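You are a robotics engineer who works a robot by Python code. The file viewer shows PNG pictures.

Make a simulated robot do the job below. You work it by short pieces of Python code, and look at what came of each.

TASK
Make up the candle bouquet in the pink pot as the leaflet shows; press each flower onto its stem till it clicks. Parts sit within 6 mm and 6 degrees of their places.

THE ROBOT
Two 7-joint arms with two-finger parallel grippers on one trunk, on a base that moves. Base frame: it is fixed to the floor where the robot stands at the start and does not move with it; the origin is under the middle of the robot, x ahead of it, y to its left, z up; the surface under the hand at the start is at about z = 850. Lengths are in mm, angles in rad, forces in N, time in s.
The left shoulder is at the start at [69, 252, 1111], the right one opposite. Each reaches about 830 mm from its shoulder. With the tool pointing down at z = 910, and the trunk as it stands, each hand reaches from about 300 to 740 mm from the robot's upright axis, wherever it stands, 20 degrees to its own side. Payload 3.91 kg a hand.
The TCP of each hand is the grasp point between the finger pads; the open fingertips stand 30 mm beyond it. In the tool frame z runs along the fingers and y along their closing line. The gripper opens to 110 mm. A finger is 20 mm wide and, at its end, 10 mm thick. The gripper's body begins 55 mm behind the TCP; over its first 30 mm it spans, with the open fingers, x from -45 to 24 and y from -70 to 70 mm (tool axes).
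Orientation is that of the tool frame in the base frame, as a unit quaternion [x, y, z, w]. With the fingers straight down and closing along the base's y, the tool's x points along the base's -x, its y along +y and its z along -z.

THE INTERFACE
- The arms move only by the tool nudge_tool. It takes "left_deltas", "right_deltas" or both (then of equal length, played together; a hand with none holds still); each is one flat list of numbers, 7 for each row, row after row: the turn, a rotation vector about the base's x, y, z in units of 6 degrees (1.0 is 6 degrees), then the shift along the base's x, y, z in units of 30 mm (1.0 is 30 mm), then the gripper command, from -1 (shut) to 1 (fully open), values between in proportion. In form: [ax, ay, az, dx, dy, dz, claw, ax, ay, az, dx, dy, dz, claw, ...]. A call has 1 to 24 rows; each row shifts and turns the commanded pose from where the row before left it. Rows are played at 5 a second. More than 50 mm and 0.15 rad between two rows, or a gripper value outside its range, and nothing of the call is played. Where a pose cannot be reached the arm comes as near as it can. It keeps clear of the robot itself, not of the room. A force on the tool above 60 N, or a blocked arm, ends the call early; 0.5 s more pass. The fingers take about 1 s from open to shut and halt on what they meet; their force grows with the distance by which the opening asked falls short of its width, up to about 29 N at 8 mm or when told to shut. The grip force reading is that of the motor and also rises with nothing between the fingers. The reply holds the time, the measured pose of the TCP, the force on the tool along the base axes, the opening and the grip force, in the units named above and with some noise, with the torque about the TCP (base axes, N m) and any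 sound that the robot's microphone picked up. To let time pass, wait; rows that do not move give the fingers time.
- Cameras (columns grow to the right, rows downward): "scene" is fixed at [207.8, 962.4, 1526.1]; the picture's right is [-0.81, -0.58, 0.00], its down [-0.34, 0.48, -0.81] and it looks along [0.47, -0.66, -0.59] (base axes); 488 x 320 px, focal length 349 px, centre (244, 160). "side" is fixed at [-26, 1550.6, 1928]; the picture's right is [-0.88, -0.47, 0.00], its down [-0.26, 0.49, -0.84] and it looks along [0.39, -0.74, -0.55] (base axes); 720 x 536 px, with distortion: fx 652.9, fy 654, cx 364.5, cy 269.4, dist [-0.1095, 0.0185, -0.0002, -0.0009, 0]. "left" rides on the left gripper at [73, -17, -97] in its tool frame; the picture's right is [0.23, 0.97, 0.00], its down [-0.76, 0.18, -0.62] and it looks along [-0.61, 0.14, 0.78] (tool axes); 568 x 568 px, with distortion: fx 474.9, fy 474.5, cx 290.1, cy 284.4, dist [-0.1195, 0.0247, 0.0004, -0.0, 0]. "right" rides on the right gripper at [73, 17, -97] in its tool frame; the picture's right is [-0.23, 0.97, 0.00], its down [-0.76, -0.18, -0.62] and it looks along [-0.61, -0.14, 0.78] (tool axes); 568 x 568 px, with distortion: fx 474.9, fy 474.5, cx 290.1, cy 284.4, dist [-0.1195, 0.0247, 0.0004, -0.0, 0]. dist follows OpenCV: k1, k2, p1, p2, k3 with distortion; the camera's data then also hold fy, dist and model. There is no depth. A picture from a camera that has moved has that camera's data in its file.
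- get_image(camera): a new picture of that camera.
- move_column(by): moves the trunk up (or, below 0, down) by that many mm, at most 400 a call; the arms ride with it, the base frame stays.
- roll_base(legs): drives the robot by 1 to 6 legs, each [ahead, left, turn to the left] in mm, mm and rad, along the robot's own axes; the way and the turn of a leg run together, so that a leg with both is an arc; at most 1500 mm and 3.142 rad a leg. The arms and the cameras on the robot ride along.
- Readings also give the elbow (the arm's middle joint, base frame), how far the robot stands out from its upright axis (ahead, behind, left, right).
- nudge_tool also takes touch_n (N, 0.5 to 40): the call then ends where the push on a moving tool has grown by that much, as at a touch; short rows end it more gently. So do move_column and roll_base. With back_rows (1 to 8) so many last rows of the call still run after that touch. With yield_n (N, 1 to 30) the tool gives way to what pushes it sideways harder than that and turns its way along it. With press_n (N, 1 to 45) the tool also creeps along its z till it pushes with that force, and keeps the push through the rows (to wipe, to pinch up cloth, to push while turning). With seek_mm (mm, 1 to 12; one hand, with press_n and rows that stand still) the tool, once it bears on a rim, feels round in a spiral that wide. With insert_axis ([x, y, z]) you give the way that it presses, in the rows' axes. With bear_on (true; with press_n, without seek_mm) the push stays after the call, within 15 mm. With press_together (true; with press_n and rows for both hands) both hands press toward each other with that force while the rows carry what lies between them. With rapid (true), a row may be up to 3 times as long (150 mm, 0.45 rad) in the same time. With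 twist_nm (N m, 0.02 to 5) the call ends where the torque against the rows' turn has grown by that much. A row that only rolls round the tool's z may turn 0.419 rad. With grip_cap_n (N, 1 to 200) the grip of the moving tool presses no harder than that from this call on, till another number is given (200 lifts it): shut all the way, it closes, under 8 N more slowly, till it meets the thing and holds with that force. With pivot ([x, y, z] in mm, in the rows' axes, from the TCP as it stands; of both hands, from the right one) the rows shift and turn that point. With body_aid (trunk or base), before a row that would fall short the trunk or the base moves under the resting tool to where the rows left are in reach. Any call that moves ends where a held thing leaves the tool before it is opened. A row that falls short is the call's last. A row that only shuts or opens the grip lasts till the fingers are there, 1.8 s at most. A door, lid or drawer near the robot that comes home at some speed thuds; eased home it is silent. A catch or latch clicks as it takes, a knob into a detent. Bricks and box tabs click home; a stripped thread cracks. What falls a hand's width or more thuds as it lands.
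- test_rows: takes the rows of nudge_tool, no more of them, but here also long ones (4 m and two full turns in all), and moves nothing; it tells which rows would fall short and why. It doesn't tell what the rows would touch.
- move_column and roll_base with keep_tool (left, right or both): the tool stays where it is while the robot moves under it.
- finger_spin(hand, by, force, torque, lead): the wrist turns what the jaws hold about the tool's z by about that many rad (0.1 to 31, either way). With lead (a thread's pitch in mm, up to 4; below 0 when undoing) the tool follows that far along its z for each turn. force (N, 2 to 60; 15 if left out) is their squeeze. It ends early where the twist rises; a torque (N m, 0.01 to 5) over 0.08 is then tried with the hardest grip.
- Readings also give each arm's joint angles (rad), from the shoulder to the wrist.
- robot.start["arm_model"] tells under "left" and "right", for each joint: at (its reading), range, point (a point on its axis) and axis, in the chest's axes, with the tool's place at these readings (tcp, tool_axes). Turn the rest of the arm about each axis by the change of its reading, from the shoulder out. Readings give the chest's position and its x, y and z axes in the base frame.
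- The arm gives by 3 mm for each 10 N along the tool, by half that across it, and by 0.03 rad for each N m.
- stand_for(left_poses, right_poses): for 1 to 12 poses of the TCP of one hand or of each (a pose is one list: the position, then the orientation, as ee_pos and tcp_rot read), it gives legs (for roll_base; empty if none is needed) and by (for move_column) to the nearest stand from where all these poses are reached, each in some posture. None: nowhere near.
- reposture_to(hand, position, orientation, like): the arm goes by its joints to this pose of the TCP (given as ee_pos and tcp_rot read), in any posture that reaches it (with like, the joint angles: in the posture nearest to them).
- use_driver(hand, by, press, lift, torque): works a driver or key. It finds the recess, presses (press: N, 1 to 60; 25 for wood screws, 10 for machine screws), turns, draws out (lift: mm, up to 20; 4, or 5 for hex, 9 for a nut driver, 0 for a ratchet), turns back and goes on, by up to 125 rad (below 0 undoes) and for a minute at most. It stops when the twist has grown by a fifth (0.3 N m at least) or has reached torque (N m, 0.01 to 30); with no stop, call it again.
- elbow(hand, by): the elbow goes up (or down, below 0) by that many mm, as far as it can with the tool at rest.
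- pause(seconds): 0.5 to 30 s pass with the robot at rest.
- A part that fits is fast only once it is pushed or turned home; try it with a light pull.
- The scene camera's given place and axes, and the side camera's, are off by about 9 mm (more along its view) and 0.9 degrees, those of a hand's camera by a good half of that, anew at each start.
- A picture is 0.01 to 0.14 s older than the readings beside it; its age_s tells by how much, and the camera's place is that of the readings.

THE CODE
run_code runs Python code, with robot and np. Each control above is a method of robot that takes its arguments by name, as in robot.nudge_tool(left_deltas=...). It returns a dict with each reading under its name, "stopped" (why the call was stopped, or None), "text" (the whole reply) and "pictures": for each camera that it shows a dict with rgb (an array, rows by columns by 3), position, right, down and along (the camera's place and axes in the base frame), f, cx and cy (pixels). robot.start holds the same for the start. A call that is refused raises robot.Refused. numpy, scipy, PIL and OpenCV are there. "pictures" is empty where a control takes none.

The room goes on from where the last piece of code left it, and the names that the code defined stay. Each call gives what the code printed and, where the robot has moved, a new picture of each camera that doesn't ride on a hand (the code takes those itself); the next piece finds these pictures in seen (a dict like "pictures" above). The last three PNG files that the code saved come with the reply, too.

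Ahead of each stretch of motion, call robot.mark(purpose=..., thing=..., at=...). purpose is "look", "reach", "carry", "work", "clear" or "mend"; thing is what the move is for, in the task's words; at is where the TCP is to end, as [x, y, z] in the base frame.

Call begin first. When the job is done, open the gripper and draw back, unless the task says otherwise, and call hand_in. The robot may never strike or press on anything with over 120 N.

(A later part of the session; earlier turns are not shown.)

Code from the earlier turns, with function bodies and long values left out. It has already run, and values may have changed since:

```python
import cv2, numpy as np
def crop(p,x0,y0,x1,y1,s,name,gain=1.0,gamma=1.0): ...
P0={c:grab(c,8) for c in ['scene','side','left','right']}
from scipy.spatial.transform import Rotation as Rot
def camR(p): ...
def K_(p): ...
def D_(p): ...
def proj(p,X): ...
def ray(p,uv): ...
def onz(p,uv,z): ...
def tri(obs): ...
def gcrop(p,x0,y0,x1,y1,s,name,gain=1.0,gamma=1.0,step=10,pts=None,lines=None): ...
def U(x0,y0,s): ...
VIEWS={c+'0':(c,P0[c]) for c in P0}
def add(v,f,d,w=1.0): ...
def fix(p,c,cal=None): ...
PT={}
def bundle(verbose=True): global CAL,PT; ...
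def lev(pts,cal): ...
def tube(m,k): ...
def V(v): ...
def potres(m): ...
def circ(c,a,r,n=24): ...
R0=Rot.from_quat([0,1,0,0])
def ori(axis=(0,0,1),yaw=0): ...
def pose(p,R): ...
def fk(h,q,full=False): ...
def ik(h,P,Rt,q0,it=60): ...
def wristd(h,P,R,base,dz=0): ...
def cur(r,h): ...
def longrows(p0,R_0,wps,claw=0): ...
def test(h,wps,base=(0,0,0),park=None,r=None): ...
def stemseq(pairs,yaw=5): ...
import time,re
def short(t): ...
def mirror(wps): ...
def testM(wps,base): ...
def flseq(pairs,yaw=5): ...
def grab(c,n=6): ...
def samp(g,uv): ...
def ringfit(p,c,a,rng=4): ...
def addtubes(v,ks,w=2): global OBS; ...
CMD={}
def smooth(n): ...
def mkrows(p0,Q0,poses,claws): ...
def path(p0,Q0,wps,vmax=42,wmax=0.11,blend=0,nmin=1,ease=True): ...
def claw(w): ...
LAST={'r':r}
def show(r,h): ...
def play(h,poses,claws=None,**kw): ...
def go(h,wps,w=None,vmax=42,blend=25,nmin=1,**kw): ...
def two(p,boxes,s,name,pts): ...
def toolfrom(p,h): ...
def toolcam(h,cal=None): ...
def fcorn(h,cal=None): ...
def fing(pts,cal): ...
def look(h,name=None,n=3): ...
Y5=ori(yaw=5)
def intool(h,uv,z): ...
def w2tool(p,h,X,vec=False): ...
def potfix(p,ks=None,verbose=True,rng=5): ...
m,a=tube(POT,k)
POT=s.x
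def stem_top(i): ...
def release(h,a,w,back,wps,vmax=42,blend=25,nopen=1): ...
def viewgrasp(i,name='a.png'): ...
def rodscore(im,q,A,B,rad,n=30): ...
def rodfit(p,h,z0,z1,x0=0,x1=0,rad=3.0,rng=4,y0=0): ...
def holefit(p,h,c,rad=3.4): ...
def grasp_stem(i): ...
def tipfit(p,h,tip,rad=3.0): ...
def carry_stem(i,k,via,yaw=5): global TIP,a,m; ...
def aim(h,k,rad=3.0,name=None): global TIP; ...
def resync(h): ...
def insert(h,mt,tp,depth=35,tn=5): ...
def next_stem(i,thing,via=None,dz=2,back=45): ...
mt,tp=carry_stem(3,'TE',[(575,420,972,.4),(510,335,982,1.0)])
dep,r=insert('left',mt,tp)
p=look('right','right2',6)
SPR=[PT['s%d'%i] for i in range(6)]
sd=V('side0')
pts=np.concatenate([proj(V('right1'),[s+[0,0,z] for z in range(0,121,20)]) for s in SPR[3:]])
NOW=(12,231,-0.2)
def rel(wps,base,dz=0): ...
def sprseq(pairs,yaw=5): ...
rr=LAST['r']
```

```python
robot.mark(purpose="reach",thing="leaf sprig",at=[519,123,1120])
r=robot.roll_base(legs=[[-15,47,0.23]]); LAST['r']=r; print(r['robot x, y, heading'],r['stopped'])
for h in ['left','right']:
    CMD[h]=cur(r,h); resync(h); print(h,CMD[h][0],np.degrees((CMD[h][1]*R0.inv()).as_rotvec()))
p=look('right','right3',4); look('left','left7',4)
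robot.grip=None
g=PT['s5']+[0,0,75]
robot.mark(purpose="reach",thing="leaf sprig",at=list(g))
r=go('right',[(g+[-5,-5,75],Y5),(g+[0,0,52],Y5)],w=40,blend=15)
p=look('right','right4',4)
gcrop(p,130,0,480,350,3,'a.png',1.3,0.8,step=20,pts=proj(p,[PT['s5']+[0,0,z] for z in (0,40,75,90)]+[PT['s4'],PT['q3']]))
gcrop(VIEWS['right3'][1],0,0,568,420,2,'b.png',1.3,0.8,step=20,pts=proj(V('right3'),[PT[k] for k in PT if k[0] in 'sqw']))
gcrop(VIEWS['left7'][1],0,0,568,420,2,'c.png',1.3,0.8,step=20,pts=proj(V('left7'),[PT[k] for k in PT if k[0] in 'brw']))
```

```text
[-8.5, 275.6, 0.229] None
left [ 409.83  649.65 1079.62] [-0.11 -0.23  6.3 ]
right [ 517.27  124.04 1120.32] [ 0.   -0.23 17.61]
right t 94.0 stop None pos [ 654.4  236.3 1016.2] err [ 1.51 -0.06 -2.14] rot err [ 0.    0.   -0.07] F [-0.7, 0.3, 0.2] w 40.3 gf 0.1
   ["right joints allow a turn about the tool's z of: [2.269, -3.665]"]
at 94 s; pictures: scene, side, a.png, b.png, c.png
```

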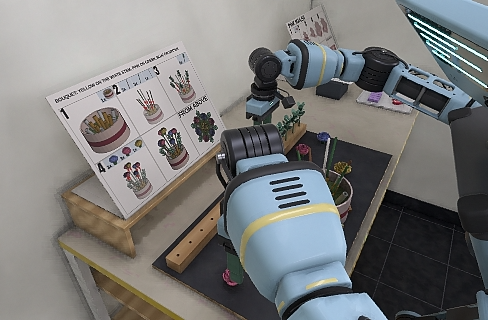

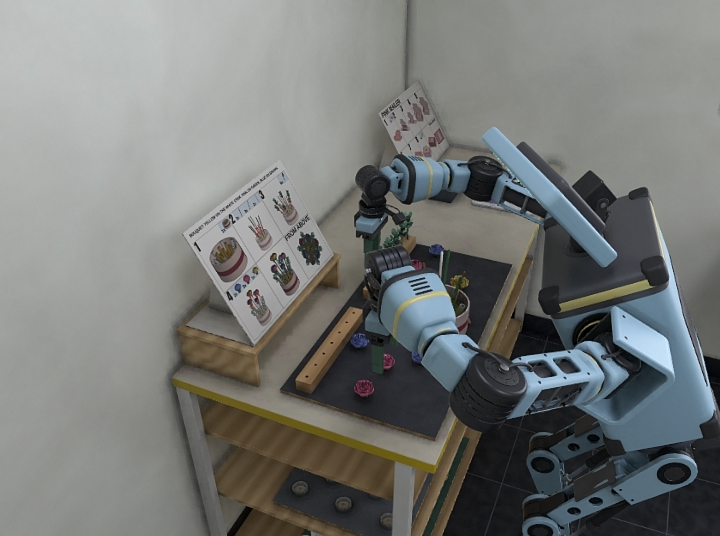

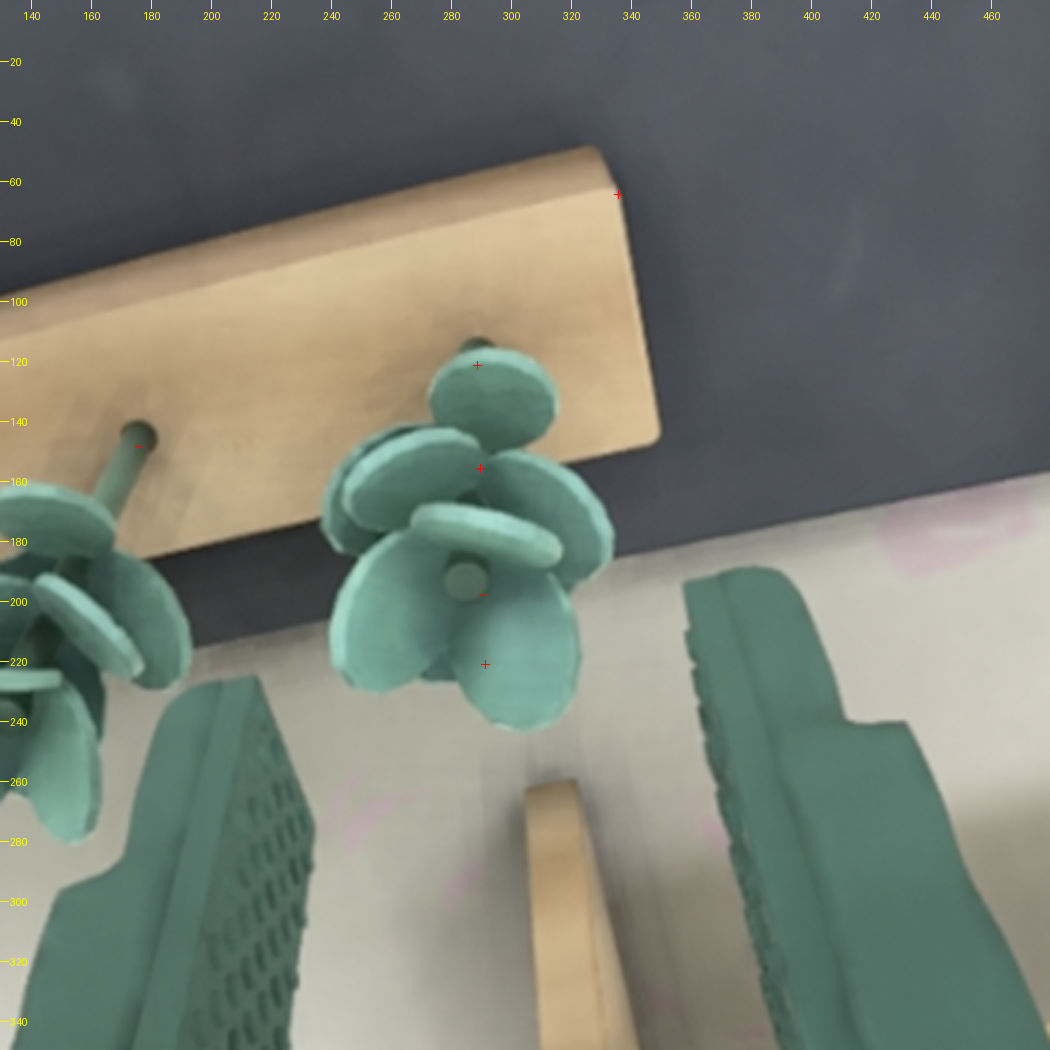

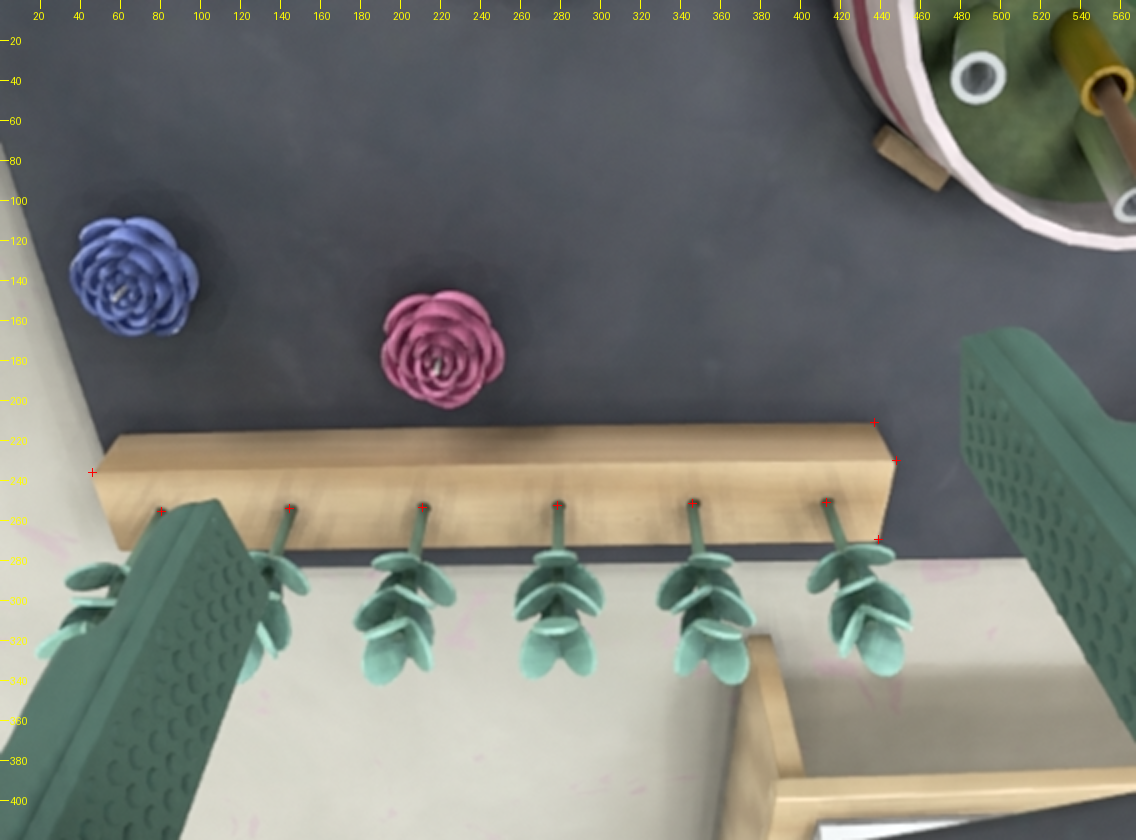

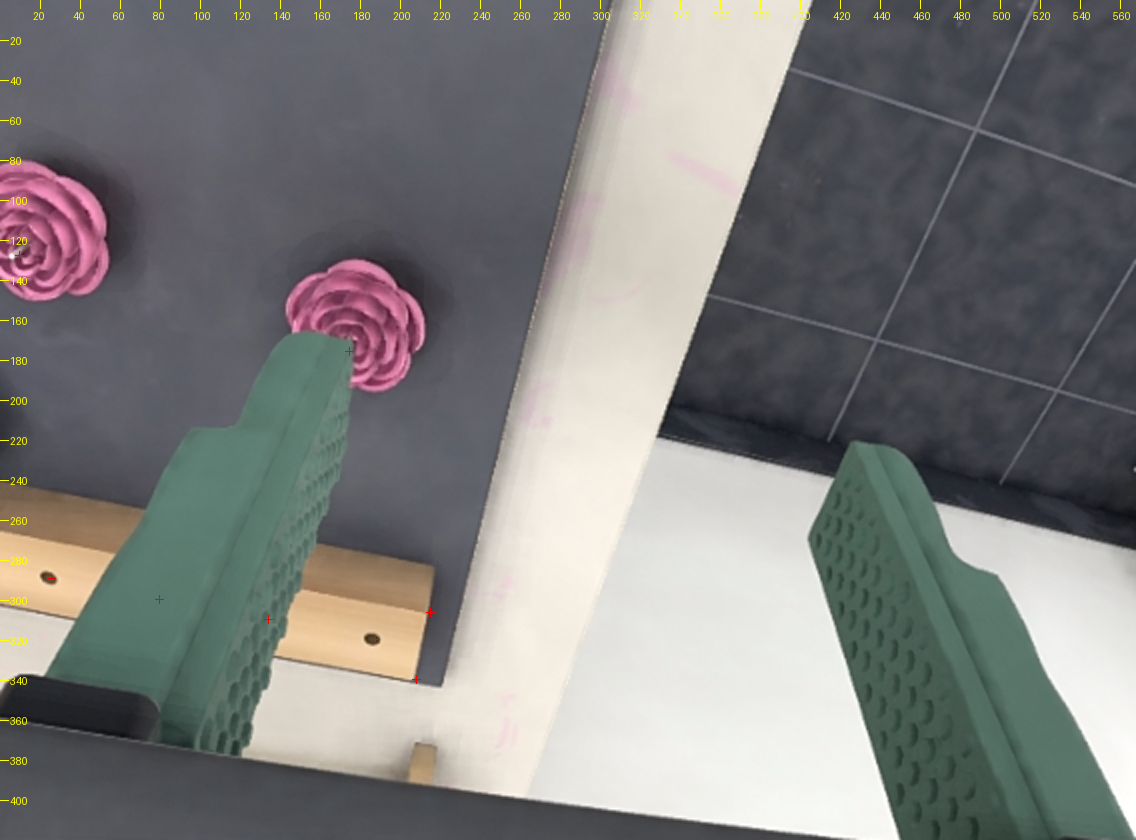

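```python
add('right3',U(0,0,2),dict(s1=(290,508),s2=(423,507),s3=(558,505),s4=(693,503),s5=(827,502),q1=(92,473),q3=(896,461),q3b=(877,423),wB3=(114,299),wP3=(436,371)))
add('right4',U(130,0,3),dict(s4=(138,438),q3=(617,187)))
zt=w2tool(p,'right',PT['s5']+[0,0,74])[2]; o=intool('right',(284.8,193),zt); print(o,w2tool(p,'right',PT['s5']))
P,Q=CMD['right']; g=P+Q.apply([o[0],o[1]*0.7,zt])
robot.mark(purpose="reach",thing="leaf sprig",at=list(g))
r=go('right',[(P+Q.apply([o[0],o[1]*0.7,8]),Q),(g,Q)],vmax=14,blend=3)
p=look('right'); gcrop(p,160,80,440,400,3,'a.png',1.3,0.8,step=20)
r=play('right',[(g,Q)],-1,grip_cap_n=8)
p=look('right'); gcrop(p,160,80,440,400,3,'b.png',1.3,0.8,step=20)
```

```text
[ 2.76 -1.53 51.39] [  0.96  -0.05 125.39]
right t 95.5 stop None pos [649.7 234.6 967. ] err [-0.53 -0.45  0.05] rot err [ 0.   -0.11 -0.07] F [0.0, 0.8, -0.3] w 40.3 gf 0.0
   ["right joints allow a turn about the tool's z of: [2.094, -3.84]"]
right t 96.3 stop None pos [649.7 234.3 967.1] err [-0.53 -0.75  0.15] rot err [ 0.   -0.11 -0.19] F [0.4, 0.1, 0.3] w 33.9 gf 6.9
   ["right joints allow a turn about the tool's z of: [2.094, -3.84]"]
at 96 s; pictures: scene, side, a.png, b.png
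```

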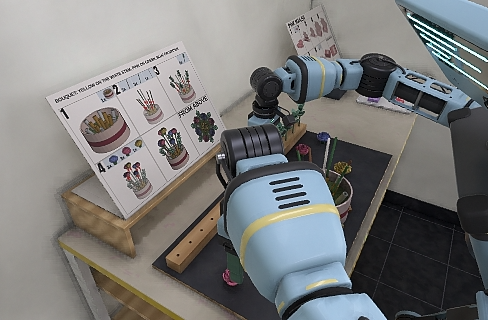

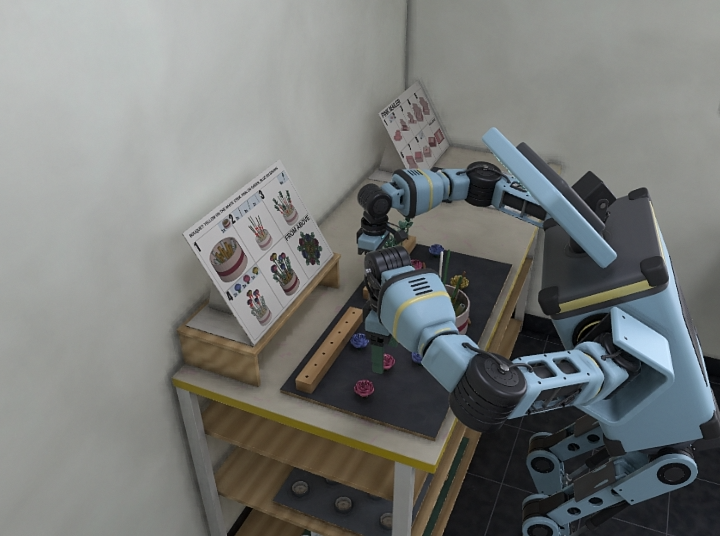

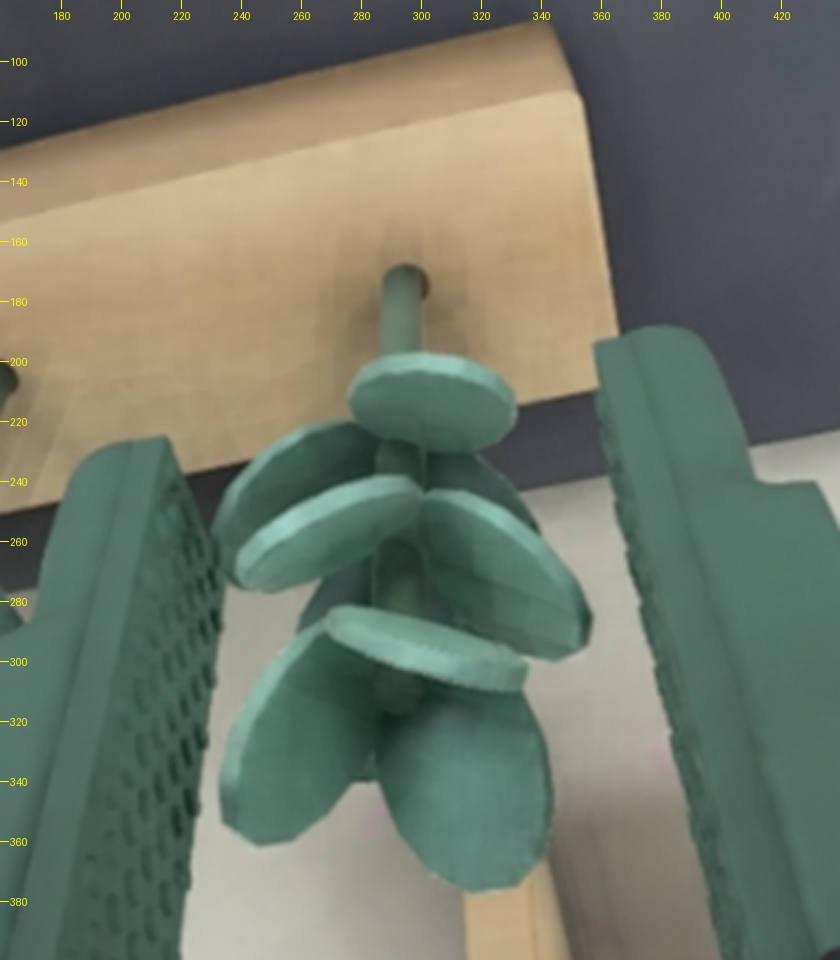

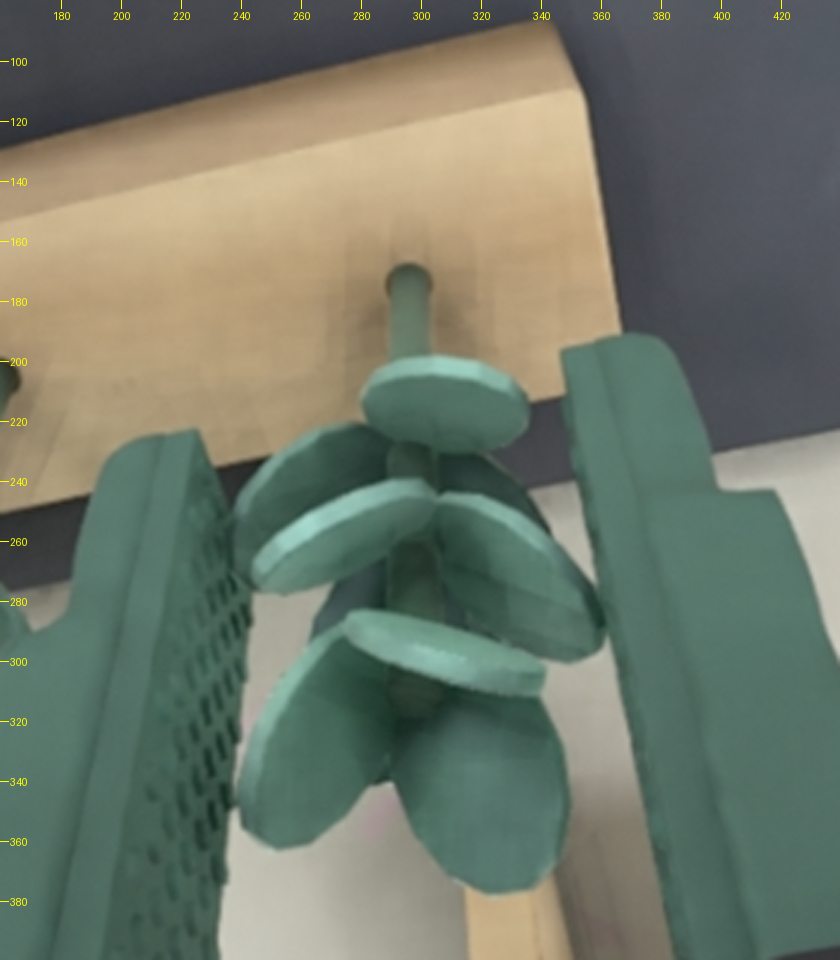

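```python
b=w2tool(p,'right',PT['s5']); print(b)
P,Q=CMD['right']
robot.mark(purpose="carry",thing="leaf sprig",at=list(P+[0,0,55]))
r=play('right',[(P,Q)]+[(P+[0,0,z],Q) for z in (4,14,28,42,52,55)],-1,grip_cap_n=14)
p=look('right'); q=toolcam('right')
for rad in (2.0,2.25,2.5,2.75): print(rad,rodfit(p,'right',70,92,0,0,rad,2))
gcrop(p,200,80,400,330,4,'a.png',1.3,0.8,step=20,pts=proj(q,[[0,0,z] for z in (0,30,60,90,100,110)]))
```

```text
[-3.47  0.96 74.58]
right t 98.2 stop None pos [ 650.4  235.2 1020.4] err [ 0.17  0.15 -1.55] rot err [ 0.22  0.24 -0.07] F [0.0, -0.4, -0.6] w 29.4 gf 12.3
   ["right joints allow a turn about the tool's z of: [2.443, -3.84]"]
2.0 (array([-2.91, -0.49]), np.float64(35.517913818359375))
2.25 (array([-2.97, -0.15]), np.float64(36.444984436035156))
2.5 (array([-2.3 ,  0.03]), np.float64(37.376800537109375))
2.75 (array([-2.1,  0.3]), np.float64(37.1875))
at 98 s; pictures: scene, side, a.png
```

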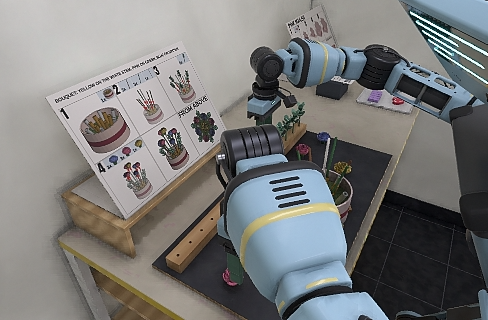

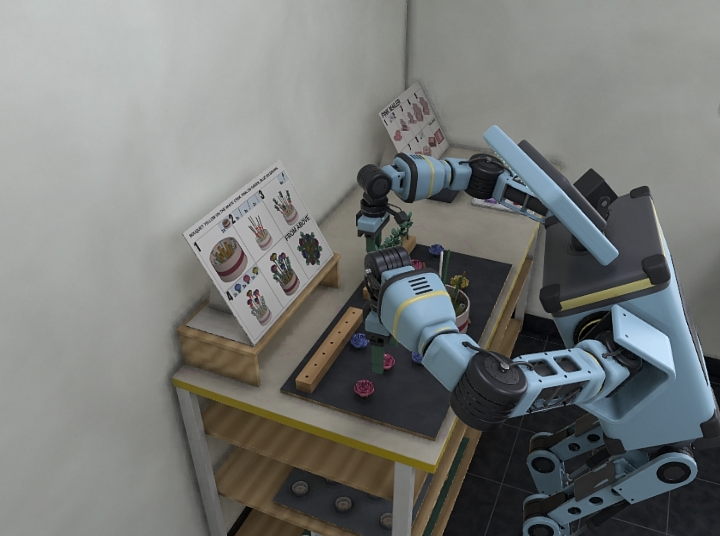

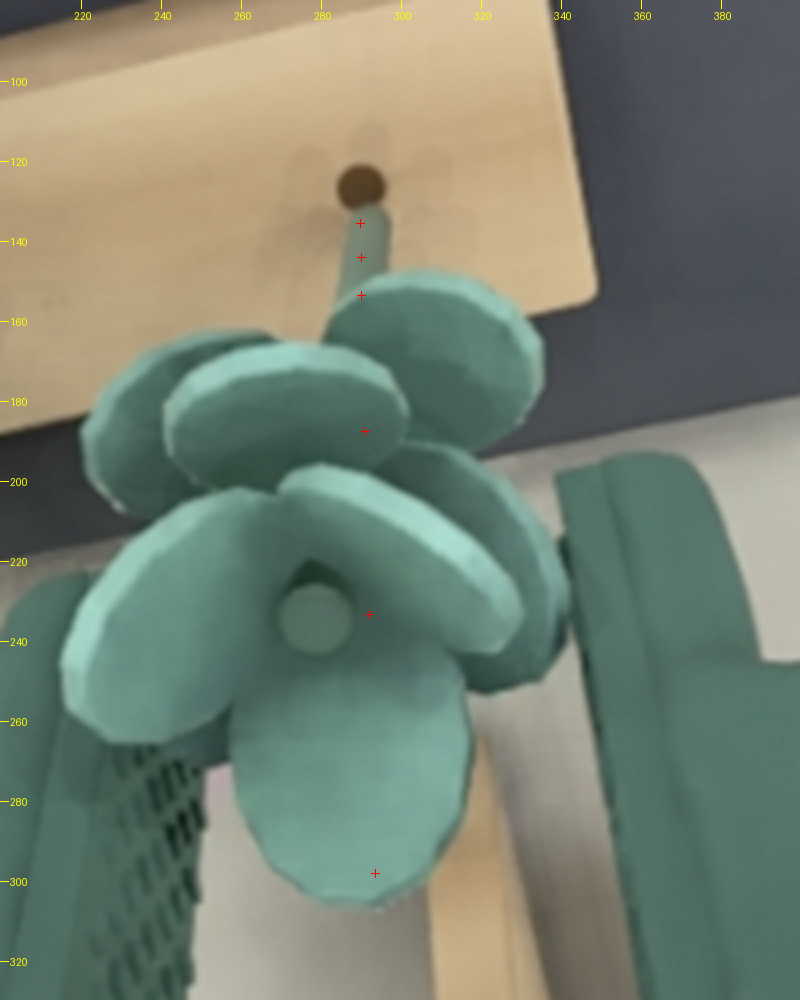

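```python
pA=p
r=robot.pause(seconds=0.8); LAST['r']=r; show(r,'right')
p=look('right','right5',6); print('change',np.abs(p['fl'][150:300,220:340]-pA['fl'][150:300,220:340]).mean())
S={c:fix(grab(c,10),c) for c in ['scene','side']}
P,Q=toolfrom(VIEWS['right5'][1],'right')
ax=[P+Q.apply([0,0,z]) for z in (0,30,60,90,120)]
gcrop(p,200,80,400,330,4,'a.png',1.3,0.8,step=20)
gcrop(S['scene'],240,100,290,180,13,'b.png',1.3,0.8,pts=proj(S['scene'],ax))
gcrop(S['side'],350,220,400,300,13,'c.png',1.3,0.8,pts=proj(S['side'],ax))
```

```text
right t 99.0 stop None pos [ 650.3  235.7 1020.3] err [ 0.07  0.65 -1.65] rot err [ 0.11  0.12 -0.07] F [0.6, 0.2, 0.1] w 29.4 gf 12.2
change 3.016824
at 99 s; pictures: scene, side, a.png, b.png, c.png
```

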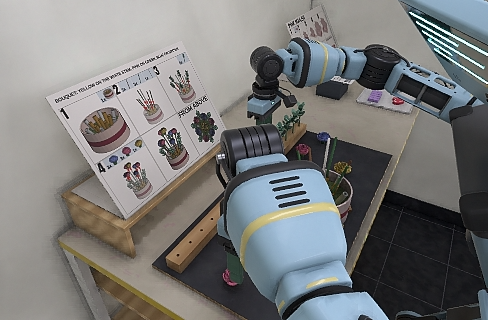

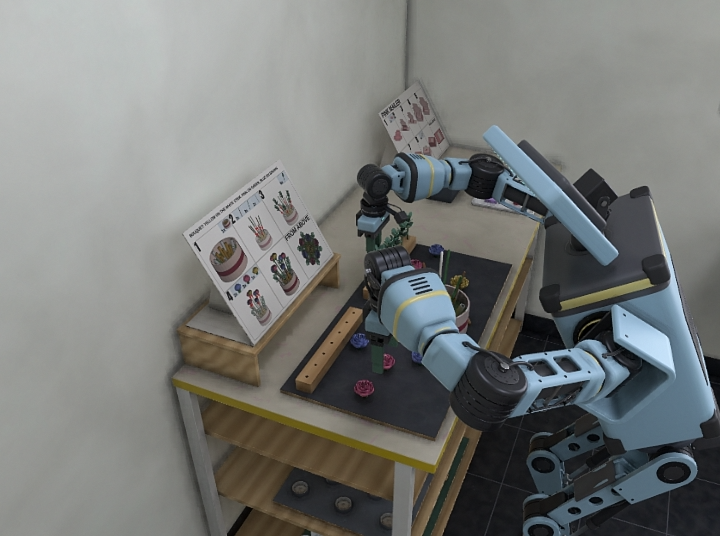

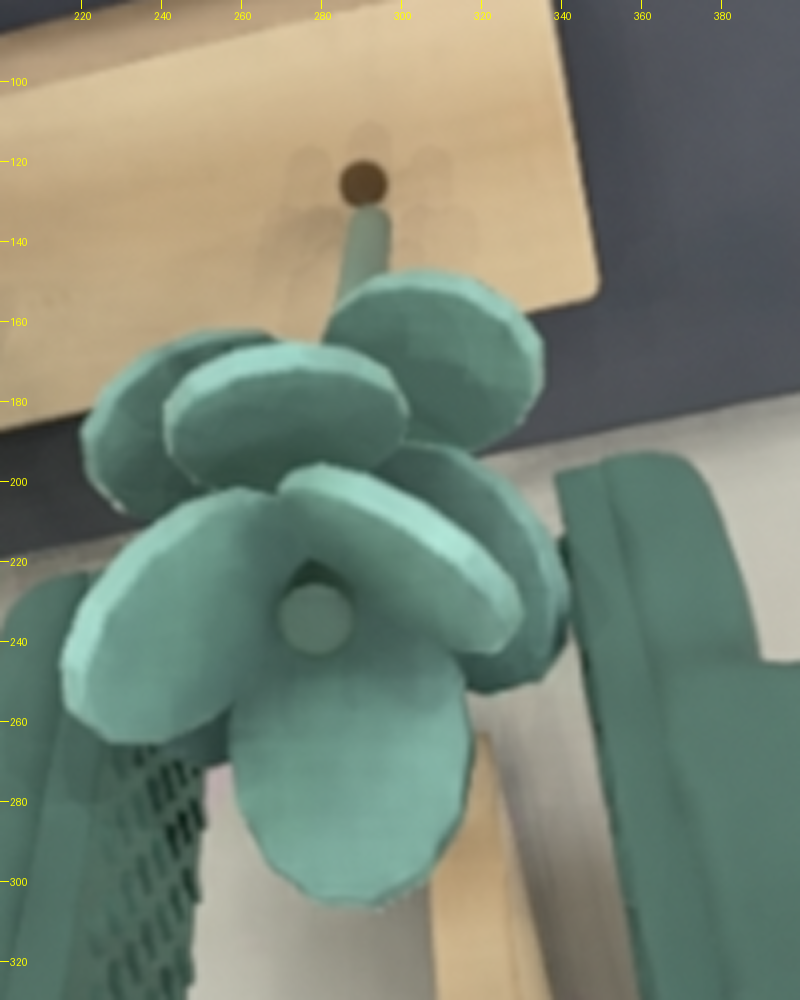

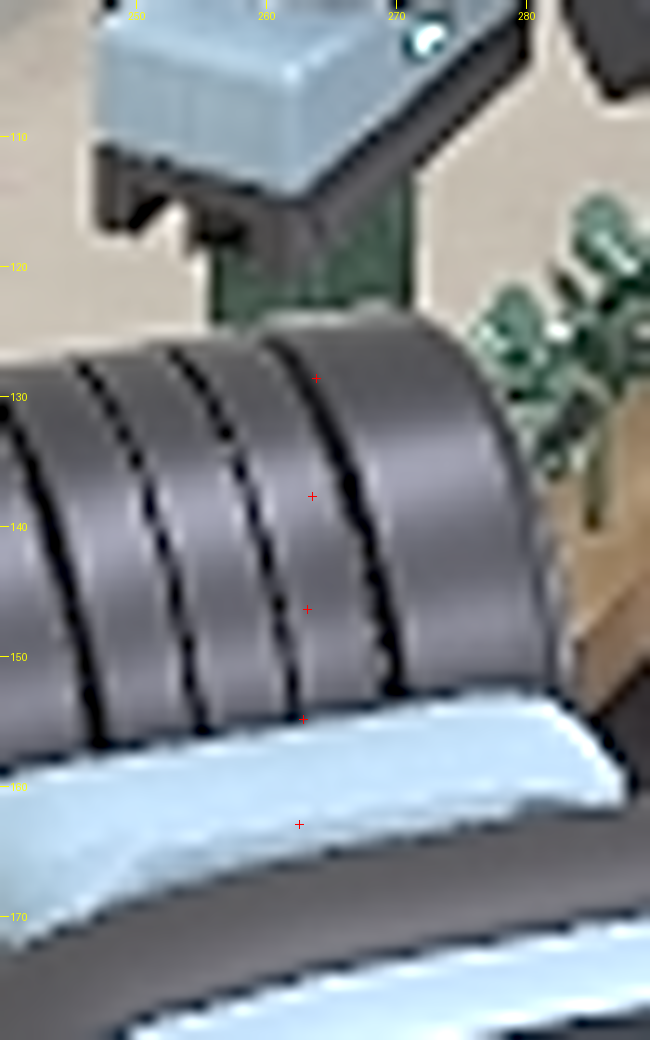

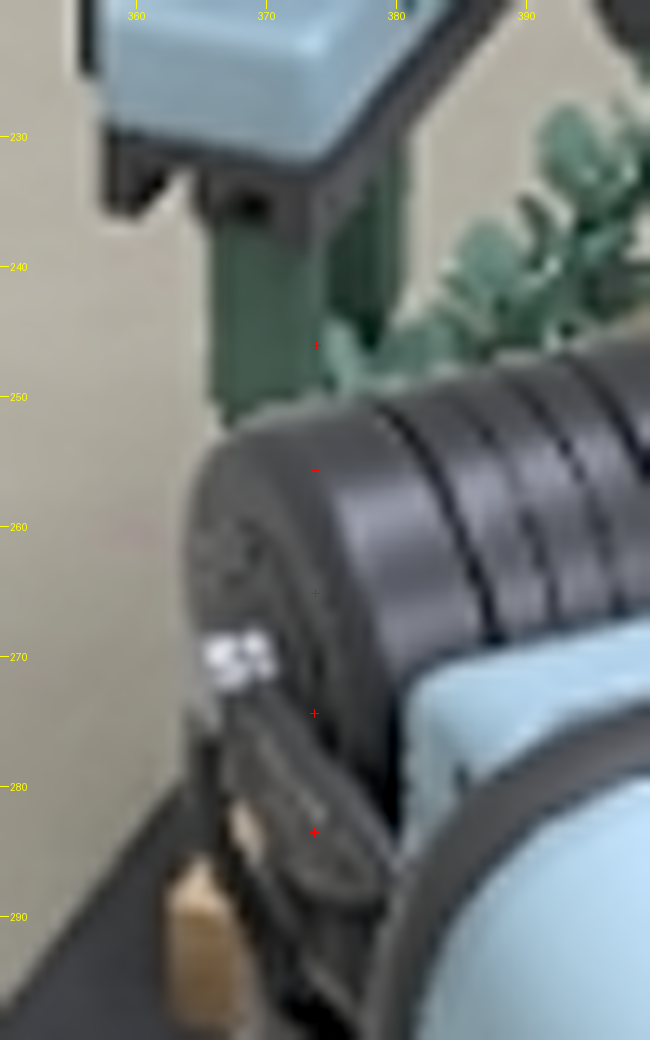

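```python
# sprig frame: z up the stem, origin at rack-top level
def leaves(sp,n=24):
    # sp: h0,dh, r0,r1,r2, el0,el1,el2, a,b,th, tw1,tw2, top, s1,s2
    out=[]; t=np.linspace(0,2*np.pi,n,endpoint=False)[:,None]
    for w in range(3):
        sc=[1,sp[14],sp[15]][w]
        for j in range(3):
            az=np.radians(120*j+[0,sp[11],sp[12]][w]); el=np.radians(sp[5+w])
            er=np.array([np.cos(az),np.sin(az),0]); et=np.array([-np.sin(az),np.cos(az),0]); ez=np.array([0,0,1.])
            u=er*np.cos(el)+ez*np.sin(el); nn=np.cross(u,et)
            c=er*sp[2+w]+ez*[sp[0],sp[0]+sp[1],sp[0]+sp[16]][w]
            e=c+sc*(sp[8]*np.cos(t)*u+sp[9]*np.sin(t)*et)
            out.append(np.r_[e+nn*sp[10]/2,e-nn*sp[10]/2])
    return out
def sprig_parts(sp,lo=0):
    z=np.array([0,0,1.]); return leaves(sp)+[np.r_[circ(z*lo,z,2.5,12),circ(z*sp[13],z,2.5,12)]]
def xf(q,X): return Rot.from_rotvec([q[3],q[4],0],degrees=True).apply(Rot.from_euler('z',q[5],degrees=True).apply(X))+q[:3]
def sil(p,parts,q,box,ss=3):
    x0,y0,x1,y1=box; M=np.zeros(((y1-y0)*ss,(x1-x0)*ss),np.uint8)
    n=np.cumsum([0]+[len(x) for x in parts]); uv=(proj(p,xf(q,np.concatenate(parts)))-[x0,y0]+0.5)*ss-0.5
    for i in range(len(parts)):
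        hl=cv2.convexHull(np.round(uv[n[i]:n[i+1]]*16).astype(np.int32)); cv2.fillConvexPoly(M,hl,255,cv2.LINE_AA,4)
    return cv2.resize(M,(x1-x0,y1-y0),interpolation=cv2.INTER_AREA).astype(np.float32)/255
def gmask(p,box):
    x0,y0,x1,y1=box; im=p['fl'][y0:y1,x0:x1]; g=(im[...,1]-im[...,0])/(im[...,1]+im[...,0]+1)
    return np.clip((g-0.0)/0.08,0,1)
def outl(p,parts,q): 
    L=[]
    for X in parts:
        uv=proj(p,xf(q,X)).astype(np.float32); h=cv2.convexHull(uv)[:,0]; L.append(np.r_[h,h[:1]])
    return L
SP0=np.array([45,17,10,9,8,35,42,50,10.5,8.3,2,60,0,74,1,1,34.])
FIT=[('right4',5,(225,100,345,255)),('right3',2,(172,262,240,345)),('right3',3,(250,262,310,345)),('right3',4,(322,262,385,345)),('right3',5,(395,262,462,345)),
     ('right2',0,(295,300,352,390)),('right2',1,(372,290,435,372)),('right2',2,(443,280,505,360)),('right1',3,(152,355,208,435)),('right1',4,(212,345,265,425)),('right1',5,(272,330,325,408)),
     ('right0',0,(228,360,280,442)),('right0',1,(292,345,345,426)),('right0',2,(357,335,410,415)),('right0',3,(418,320,478,400)),('right0',4,(480,305,545,385))]
MK=[gmask(VIEWS[v][1],b) for v,i,b in FIT]; CAMS={v:V(v) for v,_,_ in FIT}
parts=sprig_parts(SP0); QS=np.zeros((6,6))
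for i in range(6):
    best=min((sum(((sil(CAMS[v],parts,np.r_[PT['s%d'%i],0,0,y],b,1)-M)**2).mean() for (v,j,b),M in zip(FIT,MK) if j==i),y) for y in range(120,240,6))
    QS[i]=np.r_[PT['s%d'%i],0,0,best[1]]
print(QS[:,5])
def unp(x):
    q=QS.copy(); q[:,3:6]=x[17:35].reshape(6,3); return x[:17],q,x[35:].reshape(-1,3)
vs=list(CAMS)
def resf(x,sig):
    sp,q,e=unp(x); parts=sprig_parts(sp); r=[]
    for (v,i,b),M in zip(FIT,MK):
        qq=q[i].copy(); qq[:3]+=e[vs.index(v)]
        r.append(cv2.GaussianBlur(sil(CAMS[v],parts,qq,b)-M,(0,0),sig).ravel()*(0.6 if v=='right4' else 1))
    return np.concatenate(r+[e.ravel()*1.0,q[:,3:5].ravel()*0.3,[(sp[10]-2)*3,(sp[13]-74)*3]])
def gn(f,x,steps,it=8):
    for k in range(it):
        r0=f(x); J=np.stack([(f(x+np.eye(len(x))[i]*steps[i])-r0) for i in range(len(x))],1)
        dx=-np.linalg.solve(J.T@J+1e-3*np.eye(len(x)),J.T@r0)*steps
        for al in (1,.5,.2):
            if (f(x+al*dx)**2).sum()<(r0**2).sum(): x=x+al*dx; break
        else: break
    return x,(f(x)**2).sum()
x=np.r_[SP0,QS[:,3:6].ravel(),np.zeros(3*len(vs))]
st=np.r_[[.4]*5,[2]*3,[.3]*3,2,2,.4,.03,.03,.4,np.tile([.3,.3,2],6),np.full(3*len(vs),.3)]
t0=time.time()
for sig in (2.5,1.0):
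    x,c=gn(lambda x:resf(x,sig),x,st,5); print(c,time.time()-t0)
SP,QS2,E=unp(x); print(SP,QS2,E,sep='\n')
parts=sprig_parts(SP)
qq=QS2[5].copy(); qq[:3]+=E[vs.index('right4')]
gcrop(CAMS['right4'],215,95,355,260,6,'a.png',1.3,0.8,lines=outl(CAMS['right4'],parts,qq))
gcrop(CAMS['right3'],165,240,470,350,4,'b.png',1.3,0.8,lines=sum([outl(CAMS['right3'],parts,QS2[i]+np.r_[E[vs.index('right3')],0,0,0]) for i in (2,3,4,5)],[]))
```

```text
[120. 234. 210. 186. 168. 150.]
441.81622840934114 6.5162882804870605
685.2362288863294 7.680514812469482
[47.27 17.49  9.93  8.78  7.17 41.65 48.3  57.97 11.2   7.65  2.07 59.92 -0.08 74.    0.99  1.04 33.38]
[[675.64 -38.66 891.23   1.73   1.59 120.48]
 [670.76  16.35 891.32  -1.65  -1.88 222.22]
 [666.55  71.22 891.28  -0.05  -0.2  206.47]
 [661.97 126.28 891.16  -0.04  -0.06 189.49]
 [657.47 181.22 891.02   1.4    1.82 172.05]
 [652.89 236.36 891.34   1.49  -1.52 155.34]]
[[-0.8   0.29 -0.75]
 [ 0.05  0.54  0.29]
 [-0.45  1.46 -0.56]
 [-0.83  0.08 -0.04]
 [ 0.98  0.26 -0.75]]
at 99 s; pictures: a.png, b.png
```

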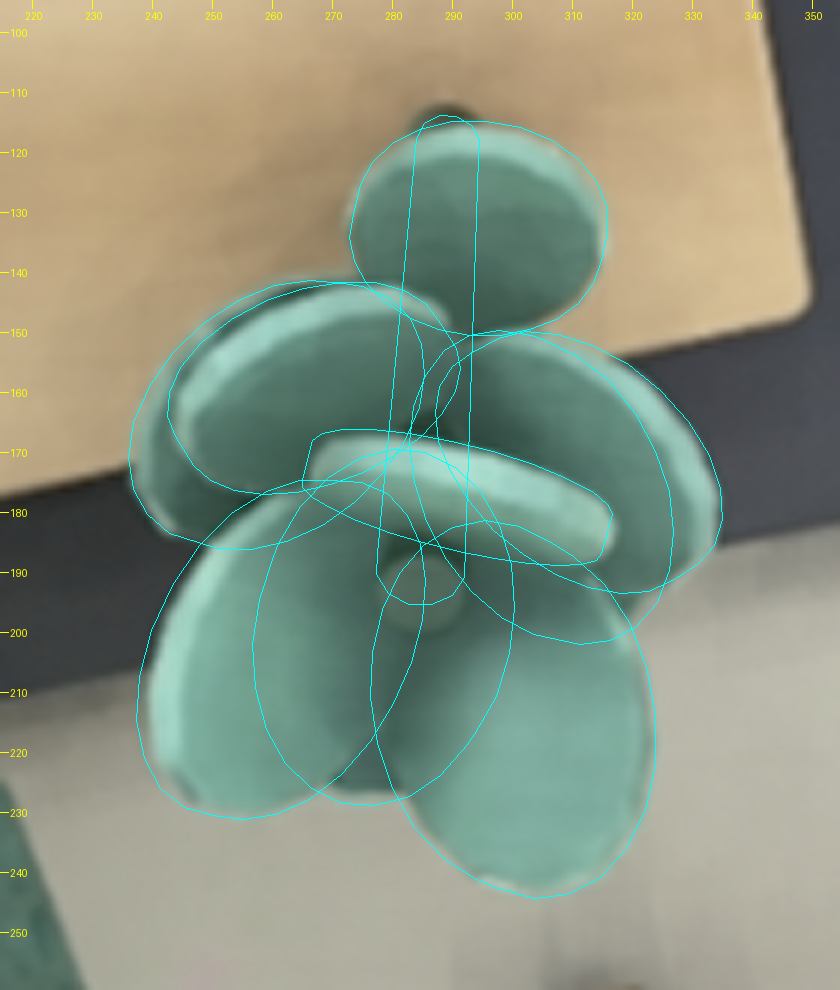

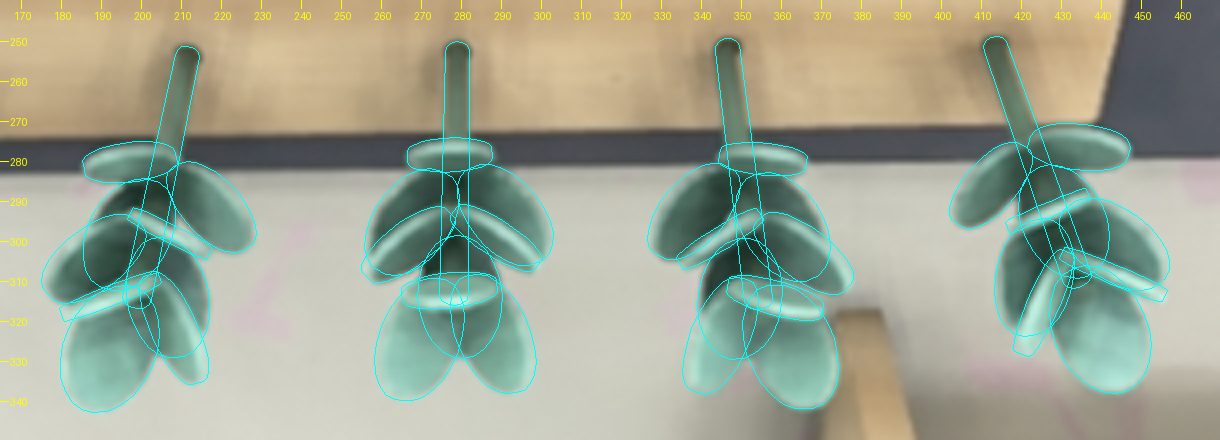

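```python
SP[13]=76; PARTS=sprig_parts(SP,-27)
FLIP=Rot.from_euler('x',180,degrees=True)
def flipcam(h):
    q=dict(toolcam(h))
    for k in ['position','right','down','along']: q[k]=FLIP.apply(q[k])
    return q   # frame U: tool frame turned about x, so z is up the stem
def fingmask(h,w,box):
    x0,y0,x1,y1=box; M=np.ones((y1-y0,x1-x0),np.float32); q=toolcam(h)
    for s in (-1,1):
        X=np.array([[x,s*y,z] for x in(-11,11.5) for y in (w/2-1.2,w/2+16) for z in(-35,29.5)])
        cv2.fillConvexPoly(M,cv2.convexHull(np.round(proj(q,X)-[x0,y0]).astype(np.int32)),0)
    return M
def fit_inhand(p,h,w,inits,box=(200,105,390,385),parts=None,sigs=(4,2,1)):
    parts=parts or PARTS; q=flipcam(h); M=gmask(p,box); W=fingmask(h,w,box)
    def xq(x):  # x: head centre (z=60 of the sprig), tilt, yaw
        return np.r_[x[:3]-xf(np.r_[0,0,0,x[3:]],np.array([[0,0,60.]]))[0],x[3:]]
    best=None
    for x in inits:
        x=np.array(x,float)
        for sig in sigs:
            f=lambda x:cv2.GaussianBlur((sil(q,parts,xq(x),box,2)-M)*W,(0,0),sig).ravel()
            x,c=gn(f,x,np.array([.3,.3,.5,.6,.6,1.5]),10)
        if best is None or c<best[1]: best=(x,c)
    x,c=best; qq=xq(x); tip=FLIP.apply(xf(qq,np.array([[0,0,-27.]]))[0]); top=FLIP.apply(xf(qq,np.array([[0,0,76.]]))[0]); ax=(tip-top)/103
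    print('fit',x,int(c),'tip',tip,'top',top,'axis deg',ax[:2]*57.3)
    return qq,tip,ax
qq,tip,ax=fit_inhand(p,'right',29.4,[[7,2,-30,0,t,y] for y in (-35,-50,-20) for t in (0,6)])
gcrop(p,200,80,400,330,4,'a.png',1.3,0.8,step=20,lines=outl(flipcam('right'),PARTS,qq))
for i,X in enumerate(PARTS[:9]):
    Y=FLIP.apply(xf(qq,X)); inp=(np.abs(Y[:,0])<10)&(Y[:,2]<30)
    print(i,'ymax',Y[np.argmax(Y[:,1])],'ymin',Y[np.argmin(Y[:,1])],'in pad',(Y[inp,1].min().round(1),Y[inp,1].max().round(1)) if inp.any() else None)
```

```text
fit [ 10.39   0.63 -26.48  -0.23  10.62 -55.88] 609 tip [ -5.65  -0.28 111.99] top [13.34 -0.69 10.76] axis deg [-10.56   0.23]
0 ymax [15.83 16.34 34.62] ymin [11.21 -1.05 45.37] in pad None
1 ymax [11.24 -0.68 45.37] ymin [ 13.36 -18.34  34.3 ] in pad None
2 ymax [-1.97  7.82 37.87] ymin [-1.42 -7.55 36.47] in pad (np.float64(-3.2), np.float64(4.4))
3 ymax [19.76  6.33 22.68] ymin [19.97 -8.86 24.18] in pad None
4 ymax [ 6.09  0.14 27.42] ymin [  6.77 -15.99  14.45] in pad (np.float64(-16.0), np.float64(0.1))
5 ymax [ 8.95 15.3  14.73] ymin [ 6.03 -0.81 27.41] in pad (np.float64(-0.8), np.float64(15.3))
6 ymax [17.63 12.7   0.24] ymin [18.65 -2.24 13.58] in pad (np.float64(2.3), np.float64(5.8))
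7 ymax [16.64  0.21 14.79] ymin [ 17.91 -14.53  -1.19] in pad (np.float64(-9.9), np.float64(-3.3))
8 ymax [6.76 7.79 5.32] ymin [ 7.57 -8.21  4.42] in pad (np.float64(-8.2), np.float64(7.8))
at 99 s; pictures: a.png
```

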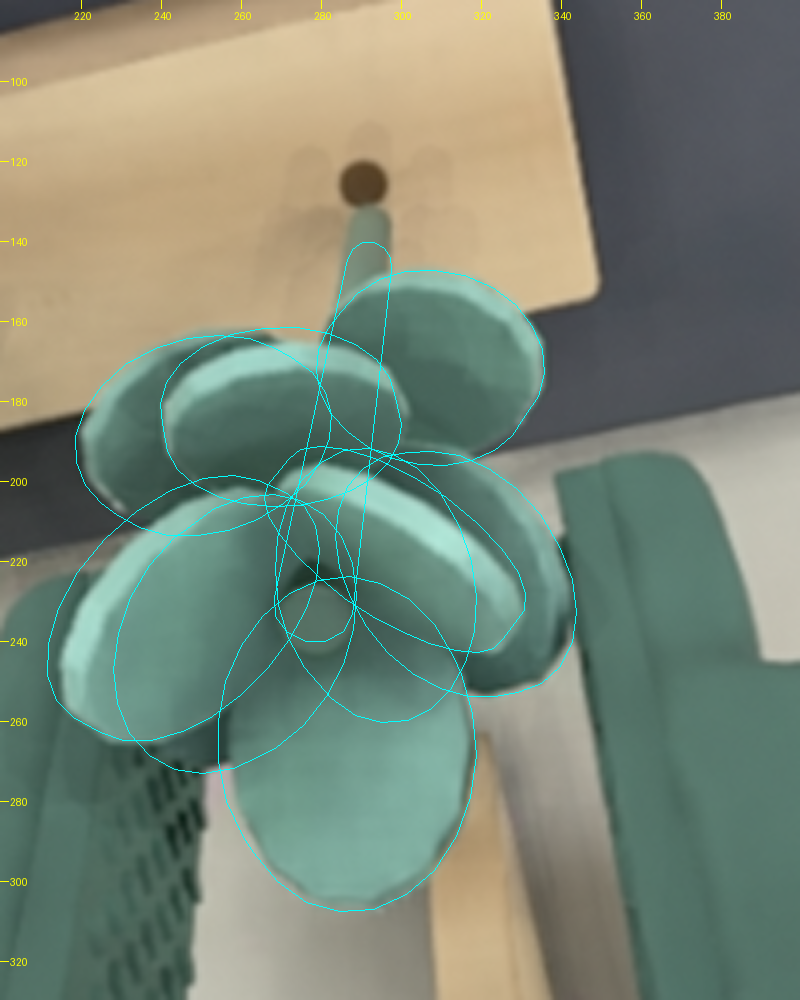

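```python
def gmask(p,box):
    x0,y0,x1,y1=box; im=p['fl'][y0:y1,x0:x1]; g=(im[...,1]-im[...,0])/(im[...,1]+im[...,0]+1)
    return np.clip((g-0.03)/0.08,0,1)
box5=(200,140,390,330); q5=flipcam('right'); M5=gmask(p,box5); W5=fingmask('right',29.4,box5); W5[:8]=0
box4=(225,118,345,255); M4=gmask(VIEWS['right4'][1],box4); MK=[gmask(VIEWS[v][1],b) for v,i,b in FIT]
p5=p
def resj(x,sig):
    sp=x[:17]; parts=sprig_parts(sp,0); r=[]
    r.append(cv2.GaussianBlur((sil(q5,parts,x[17:23],box5)-M5)*W5,(0,0),sig).ravel())
    q4=np.r_[x[23:25],QS2[5][2]-0.7,x[25:28]]
    r.append(cv2.GaussianBlur(sil(CAMS['right4'],parts,q4,box4)-M4,(0,0),sig).ravel())
    for (v,i,b),M in zip(FIT,MK):
        if v in('right3','right2'): r.append(cv2.GaussianBlur(sil(CAMS[v],parts,QS2[i]+np.r_[E[vs.index(v)],0,0,0],b)-M,(0,0),sig).ravel())
    lm=proj(q5,xf(x[17:23],np.array([[0,0,-27.],[0,0,sp[13]]])))-[[291.9,136.3],[278.3,234.3]]
    l4=proj(CAMS['right4'],xf(q4,np.array([[0,0,0.],[0,0,sp[13]]])))-[[288.8,118.3],[284.8,193]]
    return np.concatenate(r+[lm.ravel()*5,l4.ravel()*5,[(sp[10]-2)*5]])
x=np.r_[SP,qq,QS2[5][:2],QS2[5][3:]]
st=np.r_[[.3]*5,[1.5]*3,[.2]*3,1.5,1.5,.3,.02,.02,.3,[.3,.3,.5,.4,.4,1.5],.3,.3,.3,.3,1.5]
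for sig in (2,1): x,c=gn(lambda x:resj(x,sig),x,st,12); print(c)
SP=x[:17]; print(SP,x[17:]); PARTS=sprig_parts(SP,-27); qq=x[17:23]
tip=FLIP.apply(xf(qq,np.array([[0,0,-27.]]))[0]); top=FLIP.apply(xf(qq,np.array([[0,0,SP[13]]]))[0]); ax=(tip-top)/np.linalg.norm(tip-top); print(tip,top,ax*57.3)
gcrop(p,200,80,400,330,4,'a.png',1.3,0.8,step=20,lines=outl(q5,PARTS,qq))
def contacts(qq,zt=29):
    for i,X in enumerate(sprig_parts(SP)[:9]):
        Y=FLIP.apply(xf(qq,X)); inp=(np.abs(Y[:,0])<10)&(Y[:,2]<zt)
        if inp.any():
            Z=Y[inp]; j=np.argmax(np.abs(Z[:,1])); print('  leaf',i,Z[j].round(1),'free',Y[np.argmax(np.abs(Y[:,1]))].round(1))
contacts(qq)
print('first close:'); contacts(np.r_[-3,-0.5,-74.6,0,0,155.3-185])
for y in (0,30):
    print('yaw',y); contacts(np.r_[0,0,-70,0,0,y])
```

```text
202.67436049680285
380.33944862215645
[47.62 16.82  9.89  8.69  6.97 43.42 49.41 57.87 11.34  7.48  1.75 60.47 -0.45 77.01  0.98  1.02 32.52] [  2.09  -0.32 -85.97  -0.73   8.14 -55.77 651.66 236.56   1.38  -1.16 155.64]
[ -1.73   0.66 112.7 ] [13.   -0.66  9.75] [-8.12  0.73 56.72]
  leaf 2 [-6.9  2.8 28.3] free [-1.1  7.9 38. ]
  leaf 4 [  6.3 -15.5  14.9] free [  6.3 -15.5  14.9]
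  leaf 5 [ 8.9 15.1 14.8] free [ 8.9 15.1 14.8]
  leaf 6 [9.6 7.3 8.1] free [16.6 12.3  0.4]
  leaf 7 [  9.9 -11.    6.7] free [ 16.9 -14.2  -0.8]
  leaf 8 [ 6.8 -7.9  5.3] free [ 6.8 -7.9  5.3]
first close:
  leaf 0 [ 6.5 13.4 23.7] free [ 6.5 13.4 23.7]
  leaf 1 [ -3.1 -18.2  19.8] free [ -3.1 -18.2  19.8]
  leaf 2 [-9.2 12.5 24.3] free [-12.3  13.5  23.7]
  leaf 3 [  4.9 -11.6   6.5] free [  4.9 -11.6   6.5]
  leaf 4 [ -9.3 -11.2   8.5] free [-11.2 -11.4   6.5]
  leaf 5 [-2.8 17.1  2.3] free [-2.8 17.1  2.3]
  leaf 6 [  3.   11.7 -10. ] free [  3.   11.7 -10. ]
  leaf 7 [ -3.  -13.4 -14.9] free [ -3.  -13.4 -14.9]
  leaf 8 [ -9.1  11.6 -10. ] free [ -9.1  11.6 -10. ]
yaw 0
  leaf 0 [ 9.3  7.5 21.7] free [ 9.3  7.5 21.7]
  leaf 1 [ -5.6 -17.1  16.3] free [ -5.6 -17.1  16.3]
  leaf 2 [-5.6 17.1 16.3] free [-5.6 17.1 16.3]
  leaf 3 [  4.5 -15.4  -1.2] free [  4.5 -15.4  -1.2]
  leaf 4 [-9.3  7.4  6.1] free [-9.3  7.4  6.1]
  leaf 5 [ 4.8 15.3 -1.2] free [ 4.8 15.3 -1.2]
  leaf 6 [ 7.6  7.7 -9.7] free [ 7.6  7.7 -9.7]
  leaf 7 [ -3.1 -13.2 -18.2] free [ -3.1 -13.2 -18.2]
  leaf 8 [ -3.3  13.2 -18.2] free [ -3.3  13.2 -18.2]
yaw 30
  leaf 0 [  9.4 -12.9  19.1] free [  9.4 -12.9  19.1]
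  leaf 1 [ -9.4 -12.9  19.1] free [ -9.4 -12.9  19.1]
  leaf 2 [-0.  18.7 15.2] free [-0.  18.7 15.2]
  leaf 3 [ -0.1 -16.6  -2.3] free [ -0.1 -16.6  -2.3]
  leaf 4 [-8.  12.1  1.9] free [-8.  12.1  1.9]
  leaf 5 [ 8.2 11.9  1.9] free [ 8.2 11.9  1.9]
  leaf 6 [  6.1 -11.1 -14.6] free [  6.1 -11.1 -14.6]
  leaf 7 [ -5.9 -11.2 -14.6] free [ -5.9 -11.2 -14.6]
  leaf 8 [ -0.1  13.9 -19.5] free [ -0.1  13.9 -19.5]
at 99 s; pictures: a.png
```

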